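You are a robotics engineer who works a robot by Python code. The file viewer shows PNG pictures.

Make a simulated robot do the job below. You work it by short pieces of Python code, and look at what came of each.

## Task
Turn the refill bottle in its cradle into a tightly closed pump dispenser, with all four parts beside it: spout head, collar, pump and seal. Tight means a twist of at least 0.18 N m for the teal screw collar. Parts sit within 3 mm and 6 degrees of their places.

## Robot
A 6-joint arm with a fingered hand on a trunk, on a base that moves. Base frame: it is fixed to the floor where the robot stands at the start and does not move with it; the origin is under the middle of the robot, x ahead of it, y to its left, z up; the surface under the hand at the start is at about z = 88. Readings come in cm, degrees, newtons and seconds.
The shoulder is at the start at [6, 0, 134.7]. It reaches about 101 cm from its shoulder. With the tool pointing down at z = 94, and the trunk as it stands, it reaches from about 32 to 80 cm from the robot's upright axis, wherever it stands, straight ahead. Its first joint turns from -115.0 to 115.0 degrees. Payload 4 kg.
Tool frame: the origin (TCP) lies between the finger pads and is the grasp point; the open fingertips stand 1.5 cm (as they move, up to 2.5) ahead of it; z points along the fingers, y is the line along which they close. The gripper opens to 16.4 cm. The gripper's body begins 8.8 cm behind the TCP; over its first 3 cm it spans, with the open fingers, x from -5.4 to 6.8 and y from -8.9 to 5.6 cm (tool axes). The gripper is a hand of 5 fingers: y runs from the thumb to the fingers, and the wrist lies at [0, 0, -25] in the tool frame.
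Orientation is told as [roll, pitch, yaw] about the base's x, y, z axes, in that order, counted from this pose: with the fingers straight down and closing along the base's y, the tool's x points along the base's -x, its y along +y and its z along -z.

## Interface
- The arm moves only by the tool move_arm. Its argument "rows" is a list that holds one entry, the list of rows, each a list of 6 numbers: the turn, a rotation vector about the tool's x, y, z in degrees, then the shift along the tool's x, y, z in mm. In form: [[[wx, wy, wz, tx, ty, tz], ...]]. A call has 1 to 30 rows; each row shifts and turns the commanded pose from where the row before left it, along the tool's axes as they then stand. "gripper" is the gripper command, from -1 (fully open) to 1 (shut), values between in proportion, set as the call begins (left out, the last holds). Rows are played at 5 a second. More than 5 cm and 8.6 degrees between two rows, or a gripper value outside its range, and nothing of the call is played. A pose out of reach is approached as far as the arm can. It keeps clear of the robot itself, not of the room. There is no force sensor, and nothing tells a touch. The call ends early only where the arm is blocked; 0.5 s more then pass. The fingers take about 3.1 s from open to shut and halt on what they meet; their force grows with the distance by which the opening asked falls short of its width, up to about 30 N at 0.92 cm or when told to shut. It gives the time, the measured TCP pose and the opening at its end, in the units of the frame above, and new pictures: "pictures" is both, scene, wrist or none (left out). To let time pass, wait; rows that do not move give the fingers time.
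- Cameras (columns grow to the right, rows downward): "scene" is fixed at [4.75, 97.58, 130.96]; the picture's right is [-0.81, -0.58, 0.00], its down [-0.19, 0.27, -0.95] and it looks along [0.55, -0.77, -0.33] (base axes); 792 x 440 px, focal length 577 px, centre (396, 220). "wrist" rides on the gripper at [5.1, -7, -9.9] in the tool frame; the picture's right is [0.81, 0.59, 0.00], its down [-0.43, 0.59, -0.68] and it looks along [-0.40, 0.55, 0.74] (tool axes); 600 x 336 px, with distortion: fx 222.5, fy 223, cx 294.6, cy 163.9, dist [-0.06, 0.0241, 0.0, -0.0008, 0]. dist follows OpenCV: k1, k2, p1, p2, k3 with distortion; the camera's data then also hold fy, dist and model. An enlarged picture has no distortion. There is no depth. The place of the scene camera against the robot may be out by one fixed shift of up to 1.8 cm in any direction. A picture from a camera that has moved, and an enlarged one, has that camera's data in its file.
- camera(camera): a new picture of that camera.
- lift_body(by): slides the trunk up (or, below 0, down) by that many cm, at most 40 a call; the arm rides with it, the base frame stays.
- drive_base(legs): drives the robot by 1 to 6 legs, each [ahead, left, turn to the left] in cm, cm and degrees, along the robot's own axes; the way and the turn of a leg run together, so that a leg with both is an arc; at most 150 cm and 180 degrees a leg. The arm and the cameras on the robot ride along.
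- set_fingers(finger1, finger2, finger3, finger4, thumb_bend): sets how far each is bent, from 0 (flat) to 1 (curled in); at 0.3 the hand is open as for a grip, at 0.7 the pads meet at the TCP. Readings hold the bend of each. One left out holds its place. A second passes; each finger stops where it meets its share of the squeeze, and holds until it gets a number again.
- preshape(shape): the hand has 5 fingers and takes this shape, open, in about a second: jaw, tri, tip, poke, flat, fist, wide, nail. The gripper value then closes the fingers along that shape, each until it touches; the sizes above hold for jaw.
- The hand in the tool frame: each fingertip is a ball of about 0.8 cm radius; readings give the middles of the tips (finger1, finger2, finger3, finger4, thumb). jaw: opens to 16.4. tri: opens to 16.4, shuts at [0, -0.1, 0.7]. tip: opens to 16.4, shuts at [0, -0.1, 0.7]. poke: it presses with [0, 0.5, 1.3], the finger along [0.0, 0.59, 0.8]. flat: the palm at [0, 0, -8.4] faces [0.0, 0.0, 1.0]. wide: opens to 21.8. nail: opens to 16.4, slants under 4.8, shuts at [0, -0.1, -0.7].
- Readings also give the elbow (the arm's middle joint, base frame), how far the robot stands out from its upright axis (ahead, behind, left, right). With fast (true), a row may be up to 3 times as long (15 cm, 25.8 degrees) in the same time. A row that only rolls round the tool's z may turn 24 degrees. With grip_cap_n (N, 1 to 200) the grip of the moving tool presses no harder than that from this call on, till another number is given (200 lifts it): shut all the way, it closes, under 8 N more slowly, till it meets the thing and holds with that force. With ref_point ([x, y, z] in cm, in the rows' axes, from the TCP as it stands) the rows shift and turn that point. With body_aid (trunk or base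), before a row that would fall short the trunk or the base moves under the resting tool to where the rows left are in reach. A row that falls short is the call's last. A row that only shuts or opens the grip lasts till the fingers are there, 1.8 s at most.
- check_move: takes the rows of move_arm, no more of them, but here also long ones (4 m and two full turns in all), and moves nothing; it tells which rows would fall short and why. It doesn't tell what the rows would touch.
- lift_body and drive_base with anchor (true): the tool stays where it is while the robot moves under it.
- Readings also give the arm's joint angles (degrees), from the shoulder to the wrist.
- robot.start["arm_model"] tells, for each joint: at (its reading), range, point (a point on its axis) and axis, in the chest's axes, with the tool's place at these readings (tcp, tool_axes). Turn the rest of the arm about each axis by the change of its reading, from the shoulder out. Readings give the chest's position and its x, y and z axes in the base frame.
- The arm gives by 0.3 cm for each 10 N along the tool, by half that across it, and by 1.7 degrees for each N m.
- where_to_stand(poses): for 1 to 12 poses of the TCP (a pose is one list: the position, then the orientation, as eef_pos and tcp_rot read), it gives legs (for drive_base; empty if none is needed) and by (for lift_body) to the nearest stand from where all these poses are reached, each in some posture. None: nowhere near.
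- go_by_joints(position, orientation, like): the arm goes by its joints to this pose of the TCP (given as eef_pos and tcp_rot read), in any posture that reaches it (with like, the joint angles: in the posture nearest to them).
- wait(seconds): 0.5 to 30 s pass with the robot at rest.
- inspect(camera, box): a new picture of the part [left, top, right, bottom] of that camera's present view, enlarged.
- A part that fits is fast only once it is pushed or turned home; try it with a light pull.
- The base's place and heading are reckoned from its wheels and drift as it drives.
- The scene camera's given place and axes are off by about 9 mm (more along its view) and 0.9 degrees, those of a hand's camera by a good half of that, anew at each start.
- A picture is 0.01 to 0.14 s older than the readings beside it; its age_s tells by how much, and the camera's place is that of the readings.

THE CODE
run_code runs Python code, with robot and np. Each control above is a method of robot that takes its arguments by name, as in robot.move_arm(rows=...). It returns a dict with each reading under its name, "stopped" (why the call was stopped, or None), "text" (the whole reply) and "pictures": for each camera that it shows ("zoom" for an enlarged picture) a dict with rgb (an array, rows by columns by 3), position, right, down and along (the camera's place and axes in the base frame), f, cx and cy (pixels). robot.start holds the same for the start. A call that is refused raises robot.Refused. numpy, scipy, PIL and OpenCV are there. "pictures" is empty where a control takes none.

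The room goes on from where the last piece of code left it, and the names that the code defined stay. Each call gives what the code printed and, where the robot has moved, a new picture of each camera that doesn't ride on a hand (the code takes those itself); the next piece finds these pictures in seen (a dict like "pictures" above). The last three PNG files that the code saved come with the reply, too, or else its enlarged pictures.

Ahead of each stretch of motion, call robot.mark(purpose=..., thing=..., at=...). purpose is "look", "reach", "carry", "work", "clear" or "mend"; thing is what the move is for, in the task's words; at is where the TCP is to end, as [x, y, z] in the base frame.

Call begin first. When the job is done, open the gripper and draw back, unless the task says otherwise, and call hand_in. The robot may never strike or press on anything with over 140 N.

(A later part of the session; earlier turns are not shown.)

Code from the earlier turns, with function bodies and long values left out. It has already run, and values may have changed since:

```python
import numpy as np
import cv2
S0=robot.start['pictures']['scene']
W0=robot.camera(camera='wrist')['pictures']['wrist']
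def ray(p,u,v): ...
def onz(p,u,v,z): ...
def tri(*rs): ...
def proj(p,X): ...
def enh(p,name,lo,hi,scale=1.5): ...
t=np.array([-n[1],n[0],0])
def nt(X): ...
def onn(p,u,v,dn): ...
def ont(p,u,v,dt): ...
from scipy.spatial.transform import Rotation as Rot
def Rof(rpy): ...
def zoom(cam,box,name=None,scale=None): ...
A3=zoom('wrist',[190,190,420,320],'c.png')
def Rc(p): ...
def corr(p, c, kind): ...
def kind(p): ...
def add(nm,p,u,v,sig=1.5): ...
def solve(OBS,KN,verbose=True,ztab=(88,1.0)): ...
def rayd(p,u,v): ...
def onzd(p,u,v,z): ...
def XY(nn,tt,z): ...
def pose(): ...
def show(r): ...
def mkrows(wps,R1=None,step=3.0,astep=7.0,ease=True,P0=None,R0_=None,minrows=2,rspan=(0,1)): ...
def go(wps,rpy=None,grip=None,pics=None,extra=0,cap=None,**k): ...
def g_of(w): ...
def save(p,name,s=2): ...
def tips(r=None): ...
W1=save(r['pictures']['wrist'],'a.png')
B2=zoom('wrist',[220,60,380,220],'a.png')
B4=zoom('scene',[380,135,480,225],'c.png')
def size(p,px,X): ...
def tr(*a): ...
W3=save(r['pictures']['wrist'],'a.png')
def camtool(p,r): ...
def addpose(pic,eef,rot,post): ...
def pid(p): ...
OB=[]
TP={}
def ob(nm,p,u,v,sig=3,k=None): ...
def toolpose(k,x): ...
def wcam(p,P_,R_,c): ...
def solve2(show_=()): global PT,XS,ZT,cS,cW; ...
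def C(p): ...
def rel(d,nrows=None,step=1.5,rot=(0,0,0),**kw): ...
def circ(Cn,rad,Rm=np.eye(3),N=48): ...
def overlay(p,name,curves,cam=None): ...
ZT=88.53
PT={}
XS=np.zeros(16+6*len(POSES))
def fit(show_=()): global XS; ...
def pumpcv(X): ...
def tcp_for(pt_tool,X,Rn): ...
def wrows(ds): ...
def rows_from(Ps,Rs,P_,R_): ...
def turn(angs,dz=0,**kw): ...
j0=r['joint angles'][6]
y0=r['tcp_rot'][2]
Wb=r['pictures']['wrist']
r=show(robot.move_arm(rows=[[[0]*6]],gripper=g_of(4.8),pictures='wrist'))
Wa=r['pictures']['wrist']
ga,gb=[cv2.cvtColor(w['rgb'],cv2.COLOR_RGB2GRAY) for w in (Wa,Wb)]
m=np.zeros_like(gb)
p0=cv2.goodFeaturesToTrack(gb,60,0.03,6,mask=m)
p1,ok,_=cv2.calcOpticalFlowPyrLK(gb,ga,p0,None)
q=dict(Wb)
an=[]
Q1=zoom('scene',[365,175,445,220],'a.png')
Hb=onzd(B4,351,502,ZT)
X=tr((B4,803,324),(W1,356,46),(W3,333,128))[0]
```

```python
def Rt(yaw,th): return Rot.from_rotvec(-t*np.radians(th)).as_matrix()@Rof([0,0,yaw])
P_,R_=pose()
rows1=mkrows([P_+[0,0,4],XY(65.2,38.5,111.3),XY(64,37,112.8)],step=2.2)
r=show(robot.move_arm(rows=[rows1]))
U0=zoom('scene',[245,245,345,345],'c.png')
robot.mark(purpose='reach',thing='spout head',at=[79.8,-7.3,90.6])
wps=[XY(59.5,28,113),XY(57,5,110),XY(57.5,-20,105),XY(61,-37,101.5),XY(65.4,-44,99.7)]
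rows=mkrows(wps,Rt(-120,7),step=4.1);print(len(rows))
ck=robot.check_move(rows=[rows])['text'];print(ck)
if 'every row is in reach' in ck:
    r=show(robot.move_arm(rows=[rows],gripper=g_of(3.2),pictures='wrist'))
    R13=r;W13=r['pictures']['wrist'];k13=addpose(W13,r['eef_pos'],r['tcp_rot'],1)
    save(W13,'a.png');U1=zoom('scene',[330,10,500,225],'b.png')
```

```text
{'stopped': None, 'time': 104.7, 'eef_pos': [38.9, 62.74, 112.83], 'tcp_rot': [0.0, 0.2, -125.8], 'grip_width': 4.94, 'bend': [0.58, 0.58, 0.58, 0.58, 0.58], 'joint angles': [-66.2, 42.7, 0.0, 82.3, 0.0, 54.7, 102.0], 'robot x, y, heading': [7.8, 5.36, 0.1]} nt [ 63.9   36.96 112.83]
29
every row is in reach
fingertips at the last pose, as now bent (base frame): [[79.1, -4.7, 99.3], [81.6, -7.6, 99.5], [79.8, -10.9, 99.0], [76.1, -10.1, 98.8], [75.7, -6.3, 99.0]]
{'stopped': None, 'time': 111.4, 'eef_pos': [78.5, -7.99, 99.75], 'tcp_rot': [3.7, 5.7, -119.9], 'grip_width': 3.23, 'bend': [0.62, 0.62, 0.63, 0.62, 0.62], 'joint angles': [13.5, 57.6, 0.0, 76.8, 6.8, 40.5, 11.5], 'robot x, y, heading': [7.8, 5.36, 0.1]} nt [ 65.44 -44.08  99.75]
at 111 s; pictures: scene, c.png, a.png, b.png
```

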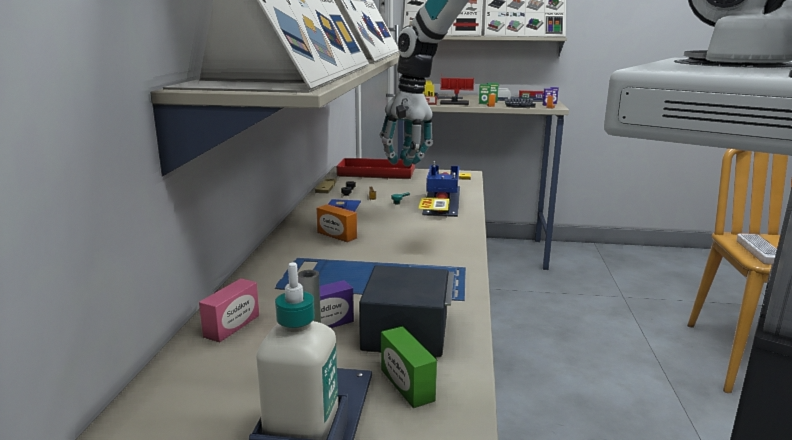

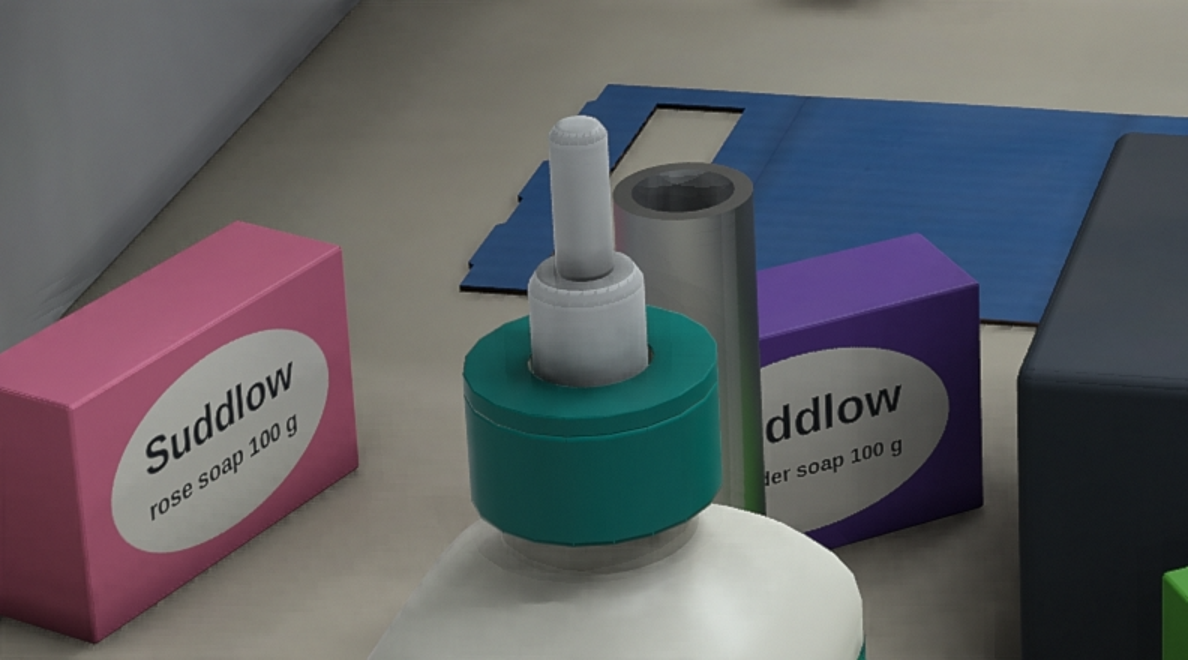

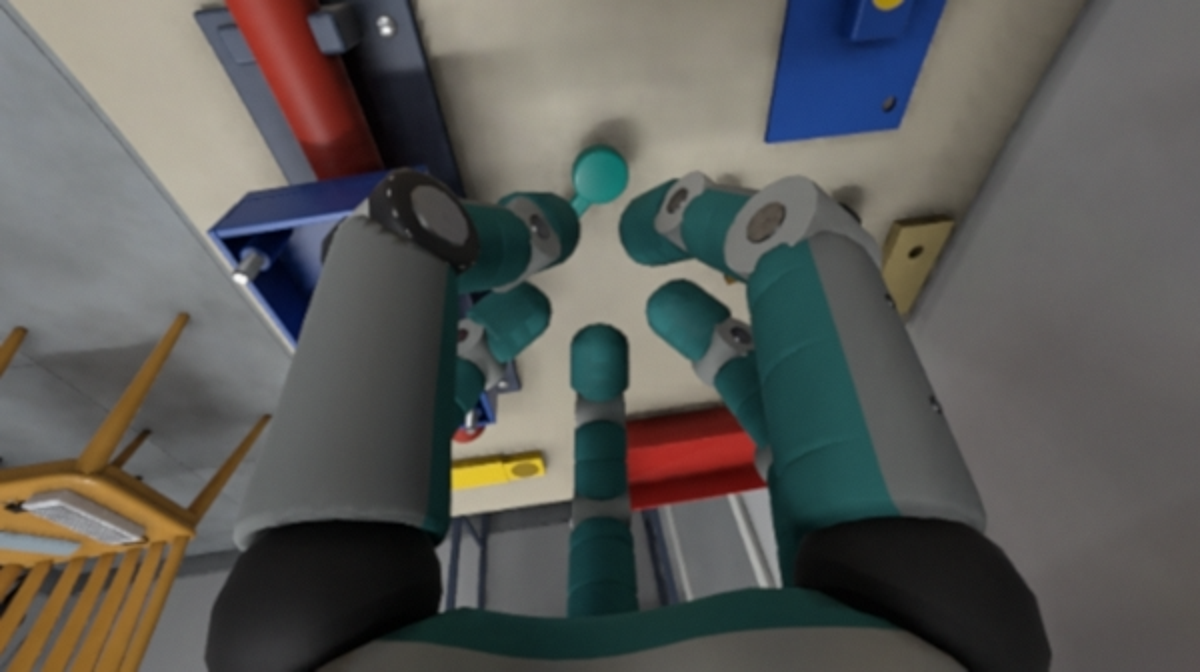

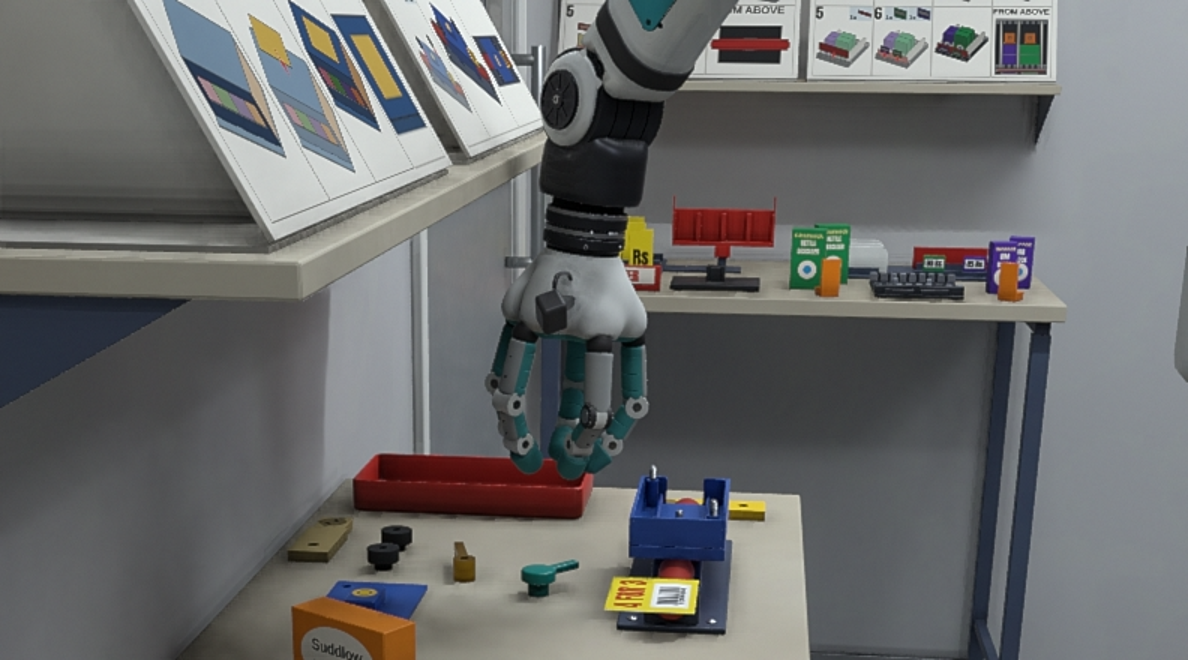

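```python
V1=zoom('wrist',[255,55,345,125],'a.png')
V2=zoom('scene',[365,15,465,95],'b.png')
V3=zoom('scene',[365,130,465,215],'c.png')
```

```text
at 111 s; pictures: a.png, b.png, c.png
```

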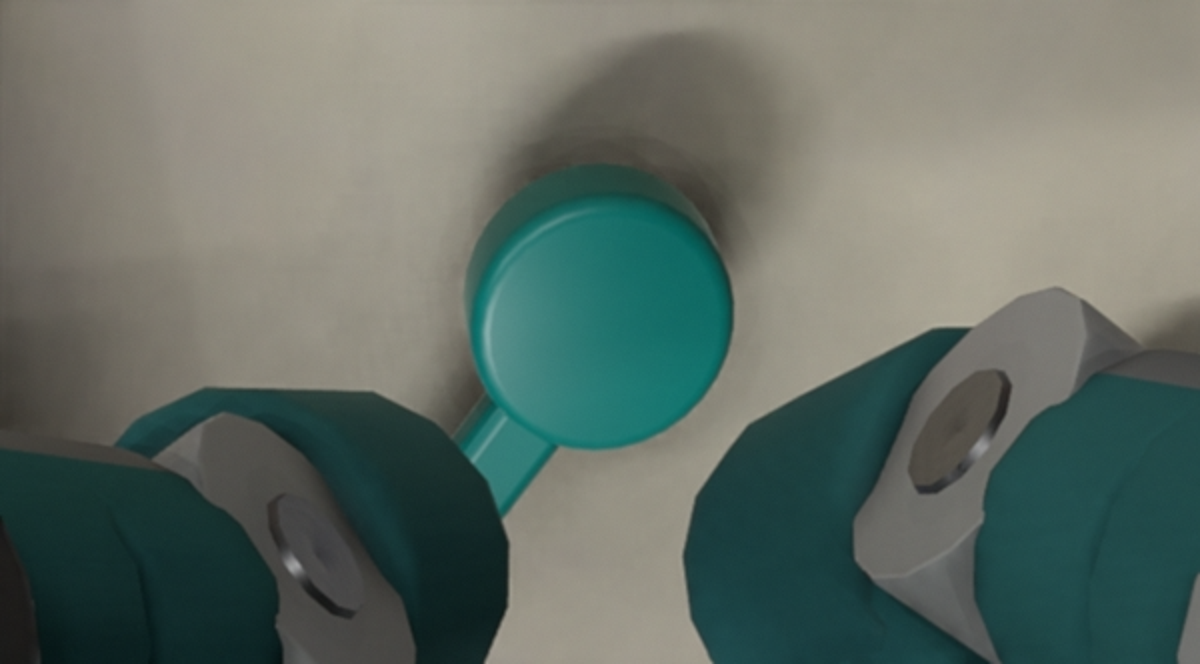

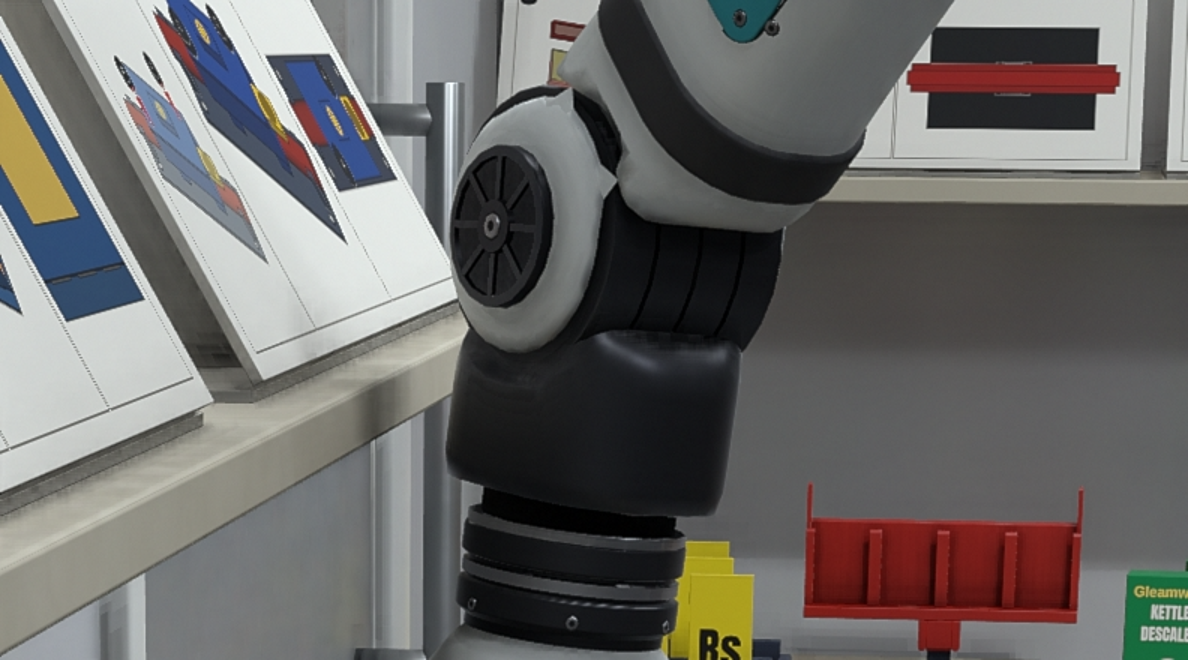

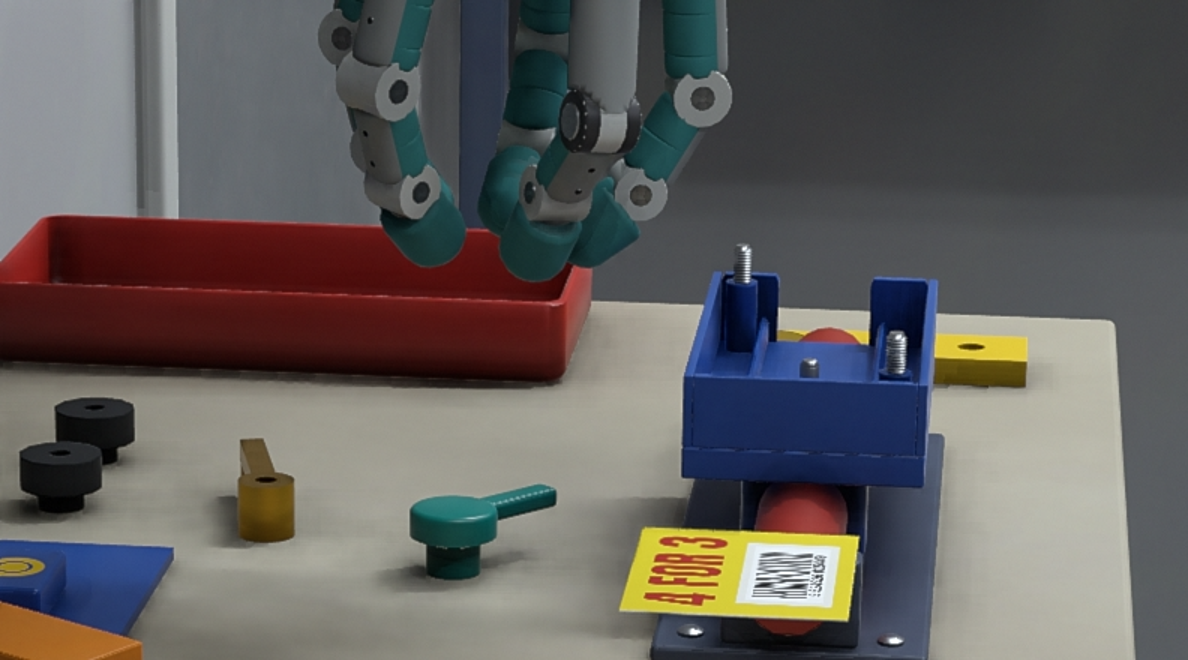

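```python
ob('head',V1,606,326,3);ob('head',Q1,475,299,3)
ob('riv',W13,386,26,2);ob('yd',W13,886,-5,4);ob('blk',W13,209,233,3);ob('blk',B4,803,324,3);ob('blk',W1,356,46,4)
ob('blkb',W13,428,166,3);ob('blkb',V3,685,376,3);ob('scr',W13,241,276,3);ob('scr',V3,897,334,3);ob('scr',W1,291,101,3)
fit(['head','blk','blkb'])
P_,R_=toolpose(k13,XS);H=PT['head'];print('tool',nt(P_),'head in tool',R_.T@(H-P_))
a_,b_=onzd(V1,557,447,H[2]-0.3),onzd(V1,503,517,H[2]-0.3);d=nt(b_)-nt(a_);print('nozzle heading',np.degrees(np.arctan2(d[1],d[0]))%360)
m_=(onzd(V1,492,402,H[2]-0.3)+a_)/2;d=nt(m_)-nt(H);print(np.degrees(np.arctan2(d[1],d[0]))%360,'width',np.linalg.norm(onzd(V1,492,402,H[2]-0.2)-a_))
wr=P_+R_@[0,0,-25];print('wrist',nt(wr))
for tt in (-41,-42.5,-44): print(tt,'housing edge',nt(ont(C(V2),451/1.5,235/1.5,tt)),'cyl edge',nt(ont(C(V2),447/1.5,460/1.5,tt)))
print('shelf low edge',[nt(onzd(V2,*uv,119.1)) for uv in [(0,655),(420,410)]],[nt(onzd(V2,*uv,121)) for uv in [(0,570),(440,345)]])
print('knuckle',nt(ont(C(V3),732/1.5,98/1.5,nt(P_)[1]-0.6))-nt(P_), nt(ont(C(V3),728/1.5,20/1.5,nt(P_)[1]-0.5))-nt(P_))
```

```text
cost 71.61634991853609 500 S [-0.26  0.08 -0.53 -0.29  1.54 -1.27] W [-0.13 -0.14  0.36 -0.34  0.37 -0.21] ztab 88.27051088729036 drive [ 0.13 -0.04  0.07]
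head [79.86 -7.73 90.2 ] [ 66.77 -44.5   90.2 ] [0.1  0.11 0.12]
blk [ 66.05 -12.36  95.38] [ 52.4  -42.07  95.38] [0.11 0.16 0.13]
blkb [72.19 -7.78 95.56] [ 59.98 -40.92  95.56] [0.3  0.19 0.15]
tool [ 65.35 -43.94  99.9 ] head in tool [-0.07  0.58  9.8 ]
nozzle heading 228.5536044488365
230.6935055522017 width 0.920219472976556
wrist [ 62.38 -43.88 124.72]
-41 housing edge [ 66.51 -41.   124.8 ] cyl edge [ 66.56 -41.   119.2 ]
-42.5 housing edge [ 66.7  -42.5  124.74] cyl edge [ 66.75 -42.5  119.07]
-44 housing edge [ 66.89 -44.   124.68] cyl edge [ 66.94 -44.   118.94]
shelf low edge [array([ 69.37,   0.08, 119.1 ]), array([ 69.68, -58.92, 119.1 ])] [array([ 68.52,   3.74, 121.  ]), array([ 69.03, -58.39, 121.  ])]
knuckle [-6.69 -0.6   3.24] [-6.51 -0.5   5.56]
at 111 s; pictures: none, as the robot has not moved
```

```python
OB[:]=[o for o in OB if not (o[0] in('blk','blkb'))]
fit(['head','scr'])
V4=zoom('wrist',[90,0,330,140],'a.png')
P_,R_=toolpose(k13,XS);H=PT['head'];print('tool',nt(P_),'head in tool',R_.T@(H-P_))
for z in (95.4,95.7,96.0): print(z,[nt(onzd(V3,*uv,z))[:2] for uv in [(685,376),(713,272),(930,383),(938,281)]],nt(onzd(W13,209,233,z))[:2],nt(onzd(W1,140,243,z))[:2],nt(onzd(W1,270,240,z))[:2])
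```

```text
cost 40.57459429981512 490 S [-0.23  0.12 -0.49 -0.32  1.59 -1.26] W [-0.15 -0.2   0.36 -0.32  0.35 -0.19] ztab 88.28356984092169 drive [0.06 0.02 0.03]
head [79.84 -7.72 90.23] [ 66.75 -44.48  90.23] [0.1  0.1  0.12]
scr [ 67.55 -13.01  96.54] [ 53.42 -43.34  96.54] [0.1  0.13 0.12]
tool [ 65.36 -43.95  99.86] head in tool [-0.07  0.55  9.73]
95.4 [array([ 59.58, -41.87]), array([ 59.71, -54.75]), array([ 52.42, -42.24]), array([ 52.52, -54.73])] [ 52.49 -42.15] [ 59.6  -54.41] [ 59.65 -47.99]
95.7 [array([ 59.5 , -40.76]), array([ 59.62, -53.53]), array([ 52.4 , -41.13]), array([ 52.5 , -53.51])] [ 52.74 -42.01] [ 59.43 -54.05] [ 59.47 -47.73]
96.0 [array([ 59.42, -39.65]), array([ 59.54, -52.31]), array([ 52.38, -40.02]), array([ 52.48, -52.29])] [ 52.98 -41.88] [ 59.25 -53.68] [ 59.29 -47.47]
at 111 s; pictures: a.png
```

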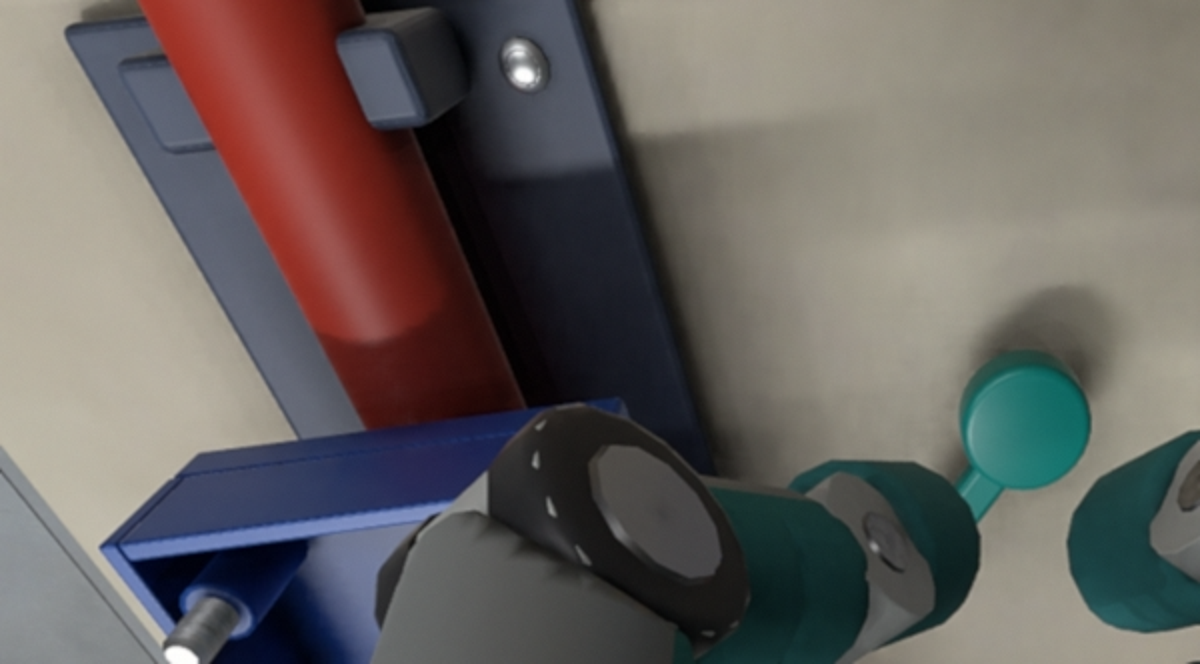

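```python
hn,ht,hz=nt(H)
P_,R_=toolpose(k13,XS)
rows=mkrows([XY(hn-0.3,ht+0.1,96.5),XY(hn-0.1,ht,94.3),XY(hn-0.1,ht,92.3)],Rt(-120.3,6.4),step=1.4,P0=P_,R0_=R_)
r=show(robot.move_arm(rows=[rows],gripper=g_of(2.85),pictures='wrist'))
R14=r;W14=r['pictures']['wrist'];k14=addpose(W14,r['eef_pos'],r['tcp_rot'],1);print(r['fingertips'])
X1=zoom('wrist',[240,90,360,190],'a.png')
X2=zoom('scene',[360,35,460,115],'b.png')
X3=zoom('scene',[370,160,450,215],'c.png')
```

```text
{'stopped': None, 'time': 113.4, 'eef_pos': [79.8, -7.76, 92.13], 'tcp_rot': [3.4, 5.4, -119.9], 'grip_width': 2.86, 'bend': [0.63, 0.63, 0.63, 0.63, 0.63], 'joint angles': [13.0, 68.8, 0.0, 67.7, 6.9, 38.7, 11.8], 'robot x, y, heading': [7.8, 5.36, 0.1]} nt [ 66.7  -44.49  92.13]
[[2.14, -0.69, 0.75], [1.23, 1.77, 0.77], [-1.32, 1.73, 0.56], [-2.17, -0.69, 0.72], [0.05, -2.25, 0.64]]
at 113 s; pictures: scene, a.png, b.png, c.png
```

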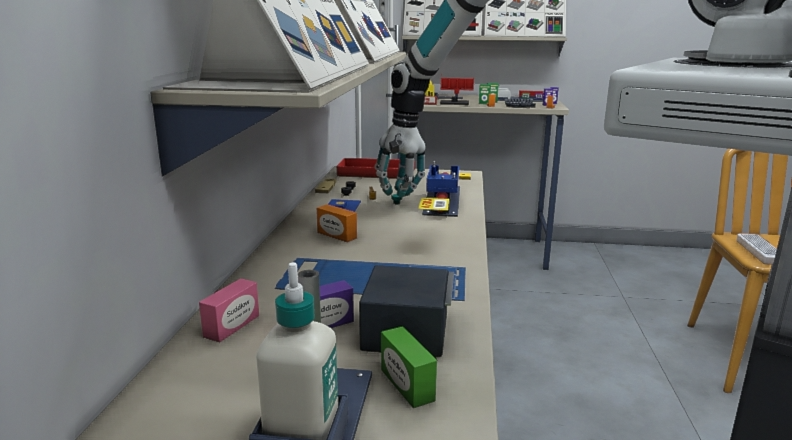

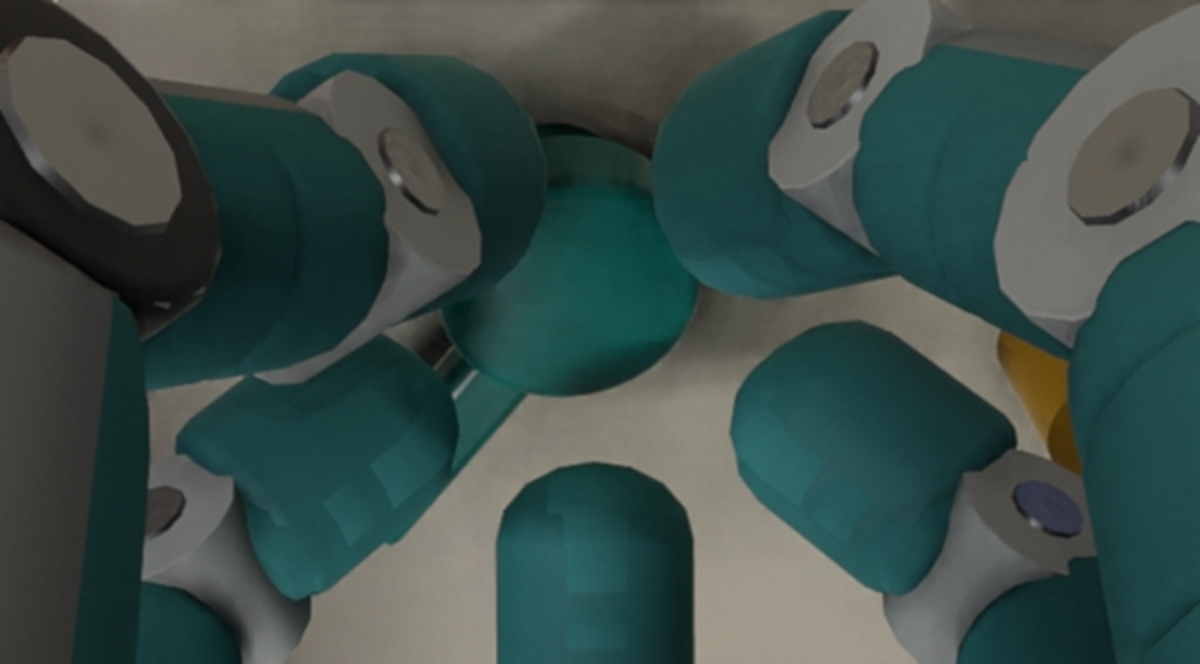

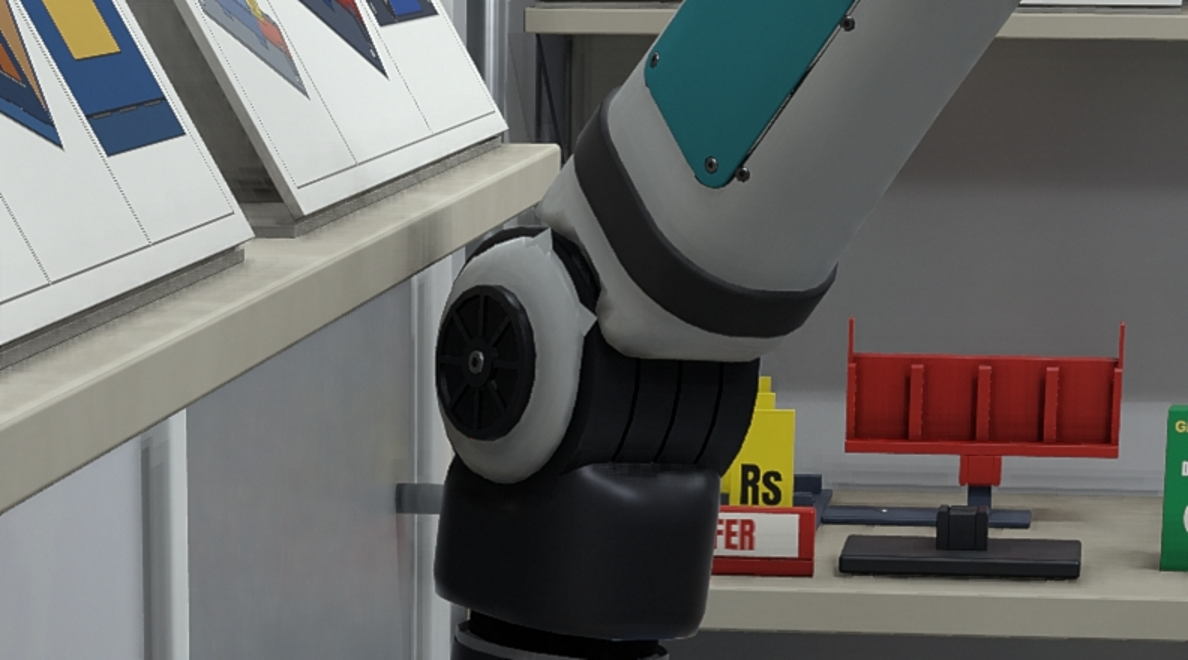

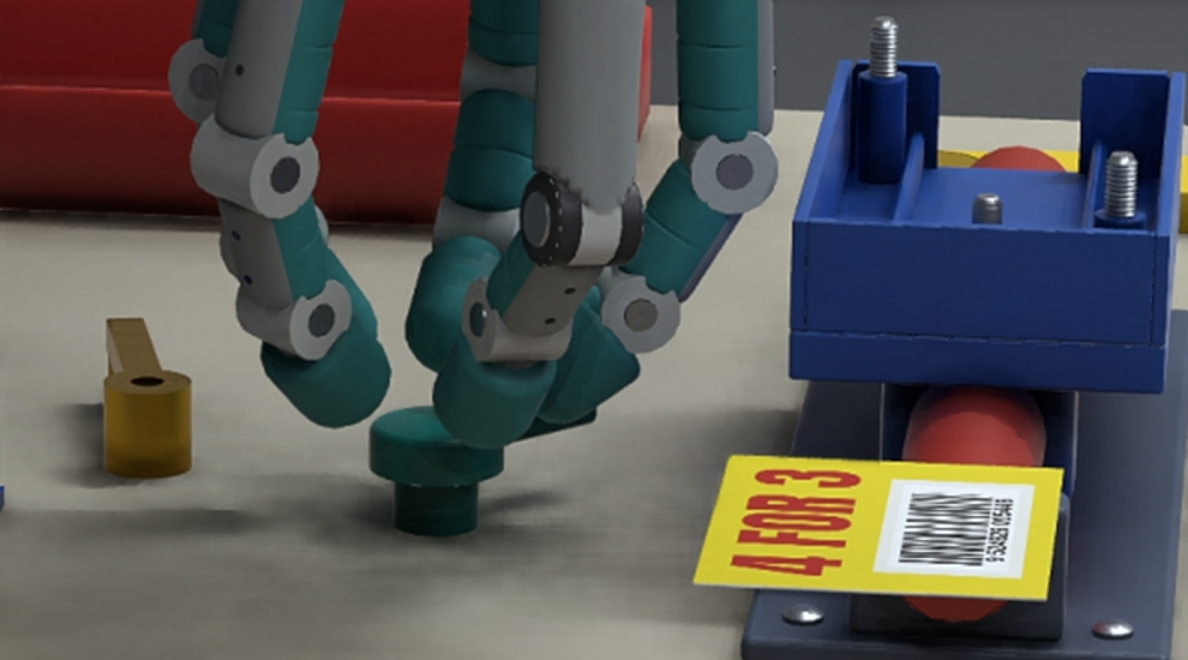

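```python
ob('head',X1,573,288,4)
for i,(uv,uw) in {0:((343,380),None),4:((488,400),None),2:(None,(595,545))}.items():
    nm='i%d'%i;TP[nm]=(np.array(R14['fingertips'][i])*[1.08,1.08,1],np.array([.1,.1,.15]))
    if uv: ob(nm,X3,*uv,7,k14)
    if uw: ob(nm,X1,*uw,12)
fit(['head'])
P_,R_=toolpose(k14,XS);H=PT['head'];print('tool',nt(P_),'head in tool',R_.T@(H-P_))
Rn=Rt(-120.3,3.5);Pn=H-[0,0,0.47]-Rn@[0,0,0.68];print(nt(Pn))
rows=mkrows([P_+(Pn-P_)*[0.8,0.8,0.4],Pn],Rn,step=0.5,P0=P_,R0_=R_,rspan=(0.15,1))
r=show(robot.move_arm(rows=[rows],pictures='wrist'))
X4=zoom('wrist',[240,90,360,190],'a.png')
X5=zoom('scene',[370,170,450,215],'c.png')
```

```text
cost 41.025630331369854 513 S [-0.23  0.13 -0.49 -0.33  1.59 -1.27] W [-0.15 -0.21  0.37 -0.31  0.35 -0.19] ztab 88.28054272216802 drive [0.05 0.03 0.03]
head [79.81 -7.73 90.23] [ 66.72 -44.47  90.23] [0.08 0.09 0.11]
tool [ 66.7  -44.46  92.17] head in tool [-0.18 -0.1   1.92]
[ 66.68 -44.47  90.44]
{'stopped': None, 'time': 114.9, 'eef_pos': [79.78, -7.72, 90.55], 'tcp_rot': [1.6, 3.1, -120.3], 'grip_width': 2.86, 'bend': [0.63, 0.63, 0.63, 0.63, 0.63], 'joint angles': [12.3, 72.4, 0.0, 62.9, 3.6, 42.2, 15.5], 'robot x, y, heading': [7.8, 5.36, 0.1]} nt [ 66.7  -44.45  90.55]
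at 115 s; pictures: scene, a.png, c.png
```

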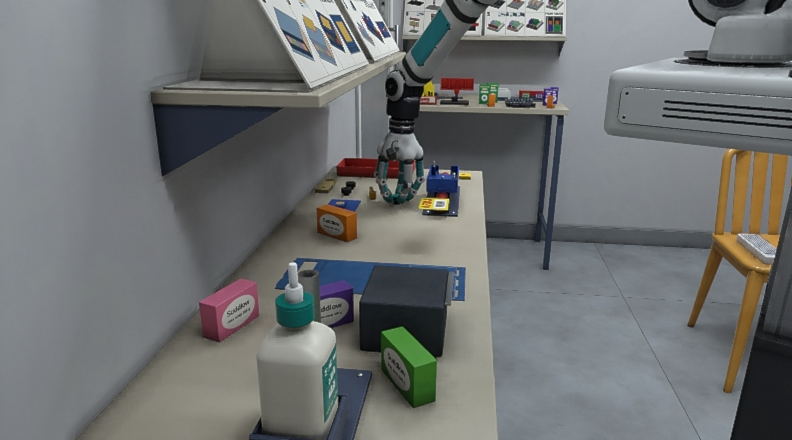

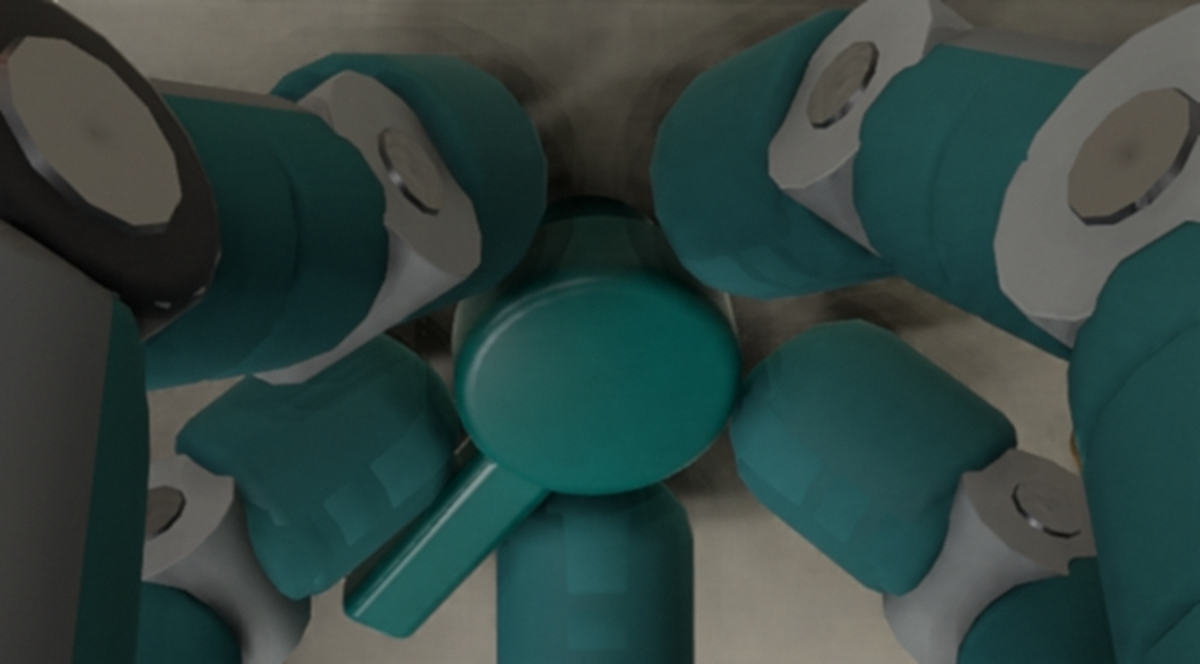

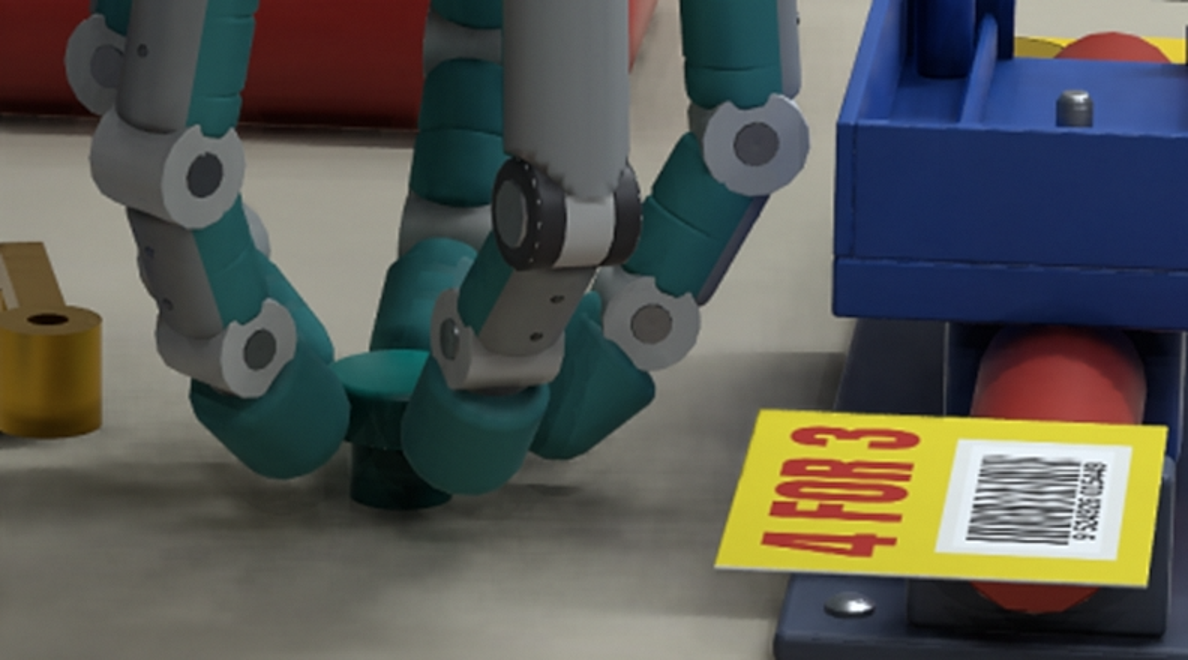

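```python
r=show(robot.move_arm(rows=[[[0,0,0,0,0,1.0],[0]*6,[0]*6]],gripper=1,grip_cap_n=6))
r=show(robot.move_arm(rows=[[[0]*6]],gripper=1,pictures='wrist'))
print(r['fingertips'])
X6=zoom('wrist',[240,90,360,190],'a.png')
X7=zoom('scene',[370,170,450,215],'c.png')
```

```text
{'stopped': None, 'time': 115.9, 'eef_pos': [79.72, -7.82, 90.47], 'tcp_rot': [1.6, 3.1, -120.4], 'grip_width': 2.28, 'bend': [0.65, 0.65, 0.65, 0.65, 0.64], 'joint angles': [12.3, 72.5, 0.0, 62.8, 3.7, 42.1, 15.5], 'robot x, y, heading': [7.8, 5.36, 0.1]} nt [ 66.6  -44.51  90.47]
{'stopped': None, 'time': 116.2, 'eef_pos': [79.71, -7.82, 90.47], 'tcp_rot': [1.6, 3.1, -120.4], 'grip_width': 2.29, 'bend': [0.65, 0.65, 0.65, 0.65, 0.64], 'joint angles': [12.3, 72.5, 0.0, 62.8, 3.6, 42.1, 15.5], 'robot x, y, heading': [7.8, 5.36, 0.1]} nt [ 66.59 -44.5   90.47]
[[1.82, -0.55, 0.53], [1.09, 1.42, 0.56], [-1.16, 1.48, 0.56], [-1.82, -0.58, 0.62], [0.04, -1.87, 0.6]]
at 116 s; pictures: scene, a.png, c.png
```

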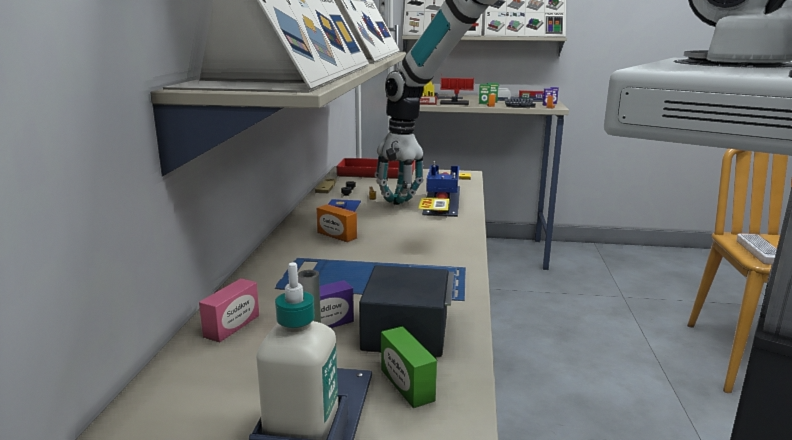

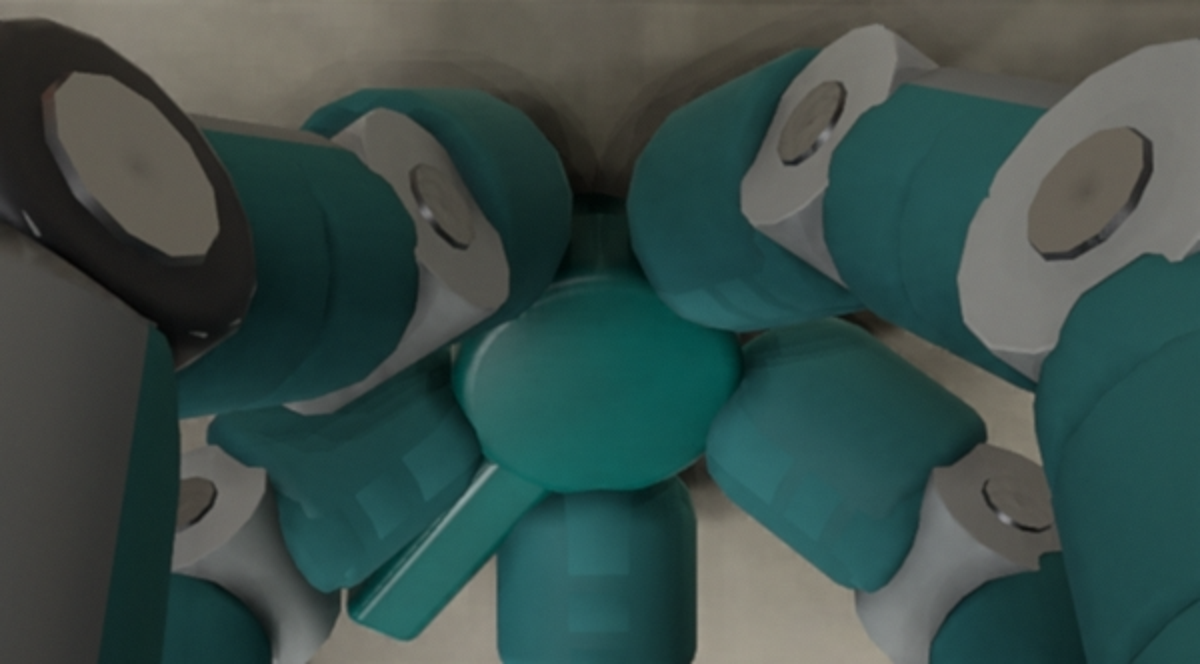

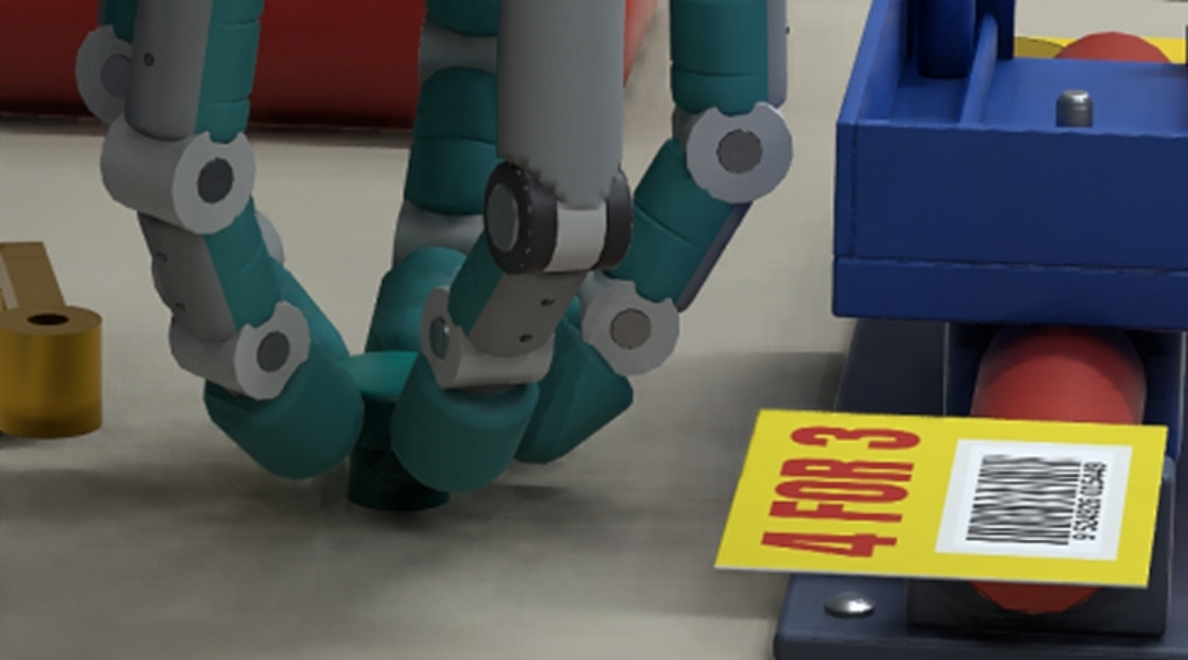

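```python
robot.mark(purpose='carry',thing='spout head',at=[39.3,65.5,109.8])
P_,R_=pose();n0,t0_,z0=nt(P_)
Ps=[XY(n0,t0_,z0+0.35),XY(n0,t0_,z0+0.9),XY(n0,t0_,z0+1.7),XY(n0,t0_,z0+2.8),XY(n0-0.05,t0_,z0+4.2),XY(n0-0.25,t0_+0.1,z0+5.8),XY(n0-0.7,t0_+0.4,z0+7.4),XY(n0-1.3,t0_+1.0,z0+8.8),XY(n0-1.9,t0_+1.7,z0+9.7),XY(n0-2.2,t0_+2.1,z0+10.1)]
Rs=[Rt(-120.4,th) for th in (4.3,5.5,6.5,6.9,7,7,7,7,7,7)]
r=show(robot.move_arm(rows=[rows_from(Ps,Rs,P_,R_)],pictures='wrist'))
print(r['fingertips'])
X8=zoom('wrist',[240,90,360,190],'a.png')
X9=zoom('scene',[370,135,450,215],'c.png')
```

```text
{'stopped': None, 'time': 118.5, 'eef_pos': [76.68, -6.85, 100.5], 'tcp_rot': [3.8, 5.9, -120.4], 'grip_width': 2.32, 'bend': [0.65, 0.65, 0.65, 0.65, 0.64], 'joint angles': [12.8, 54.5, 0.0, 81.9, 7.1, 38.4, 12.4], 'robot x, y, heading': [7.8, 5.36, 0.1]} nt [ 64.38 -42.22 100.5 ]
[[1.82, -0.55, 0.53], [1.09, 1.42, 0.56], [-1.16, 1.48, 0.56], [-1.74, -0.61, 0.65], [0.04, -1.87, 0.6]]
at 119 s; pictures: scene, a.png, c.png
```

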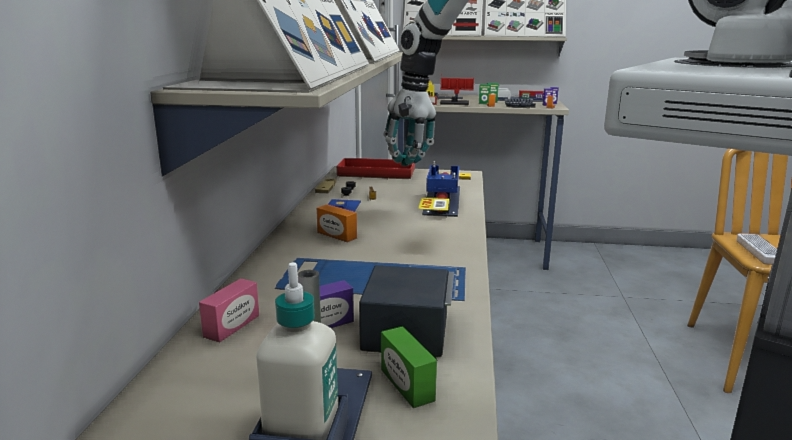

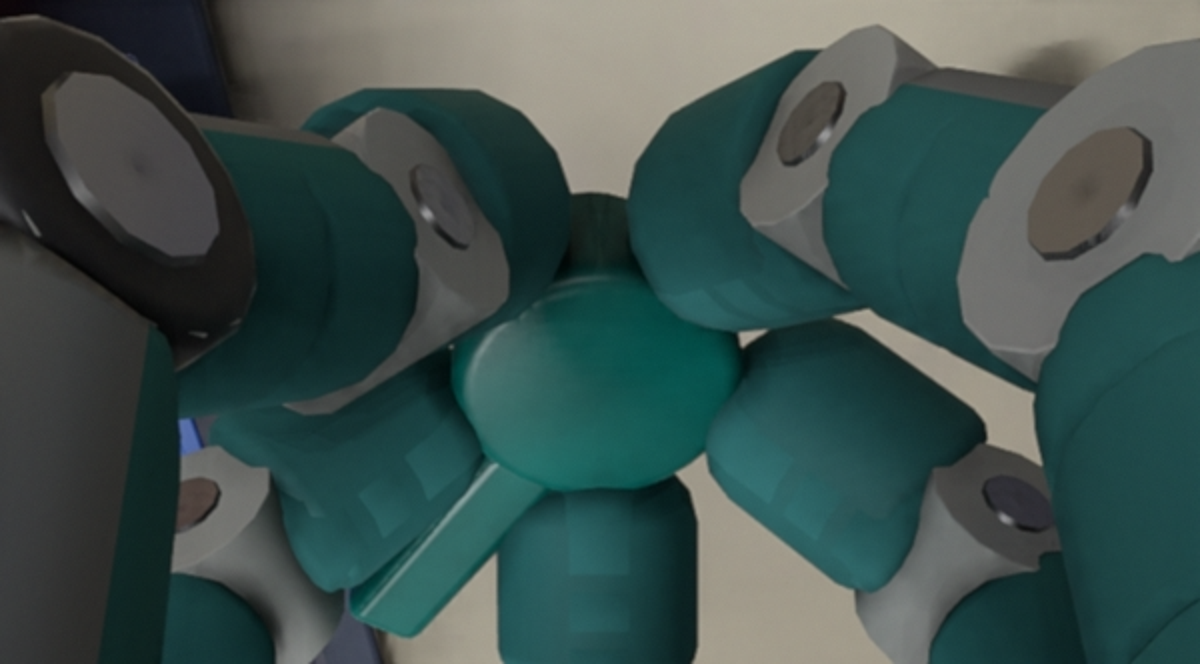

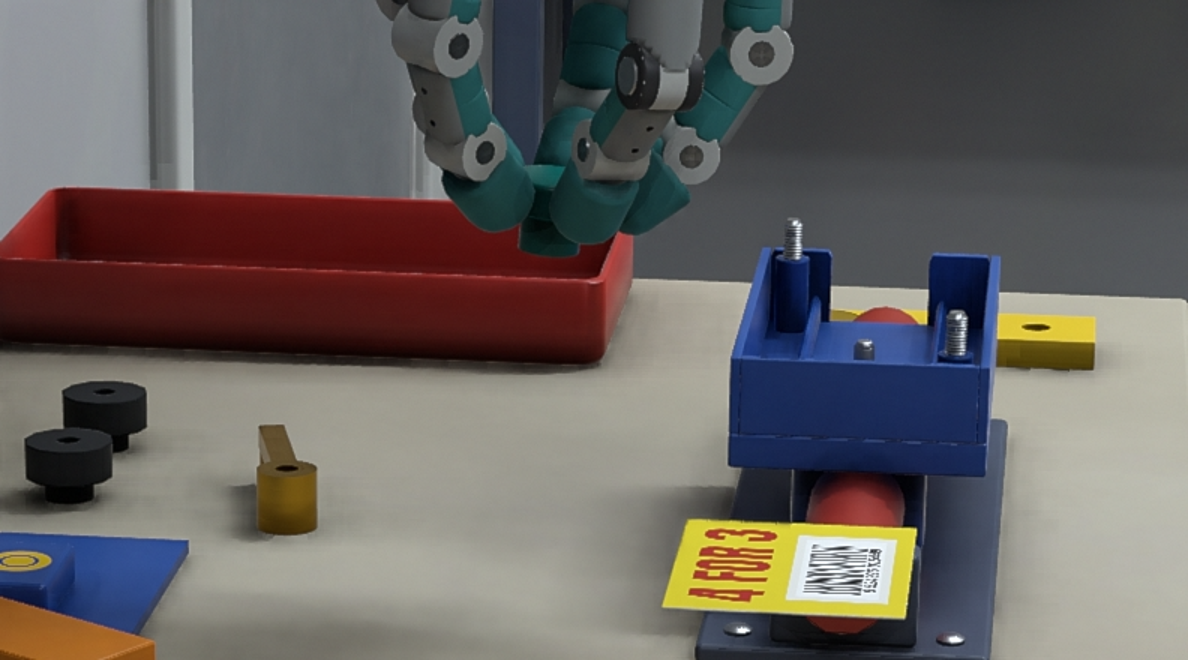

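```python
Rn=Rot.from_euler('z',-49.5,degrees=True).as_matrix()@Rt(-120.4,2.5)
wps=[XY(60.5,-35,103),XY(57,-18,107),XY(56.3,5,112),XY(58.5,26,114.5),XY(63,36,114.8),XY(65.5,39.1,113.3)]
rows=mkrows(wps,Rn,step=4.0,rspan=(0.35,0.97));print(len(rows))
ck=robot.check_move(rows=[rows])['text'];print(ck)
if 'every row is in reach' in ck:
    r=show(robot.move_arm(rows=[rows],pictures='wrist'))
    R15=r;W15=r['pictures']['wrist'];k15=addpose(W15,r['eef_pos'],r['tcp_rot'],1);print(r['fingertips'])
    Y1=zoom('scene',[250,205,335,280],'a.png')
    Y2=zoom('wrist',[215,55,385,195],'b.png')
    Y3=zoom('scene',[245,210,345,335],'c.png')
```

```text
30
every row is in reach
fingertips at the last pose, as now bent (base frame): [[40.9, 66.0, 112.6], [40.6, 63.9, 112.7], [38.4, 63.5, 112.6], [37.3, 65.4, 112.4], [38.9, 67.0, 112.5]]
{'stopped': None, 'time': 125.9, 'eef_pos': [39.18, 65.27, 113.18], 'tcp_rot': [1.5, 2.0, -169.8], 'grip_width': 2.31, 'bend': [0.65, 0.65, 0.65, 0.65, 0.64], 'joint angles': [-67.9, 46.2, 0.0, 75.5, -2.9, 58.3, 149.3], 'robot x, y, heading': [7.8, 5.36, 0.1]} nt [ 65.34  39.06 113.18]
[[1.82, -0.55, 0.53], [1.09, 1.42, 0.56], [-1.16, 1.48, 0.56], [-1.73, -0.57, 0.66], [0.04, -1.87, 0.6]]
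at 126 s; pictures: scene, a.png, b.png, c.png
```

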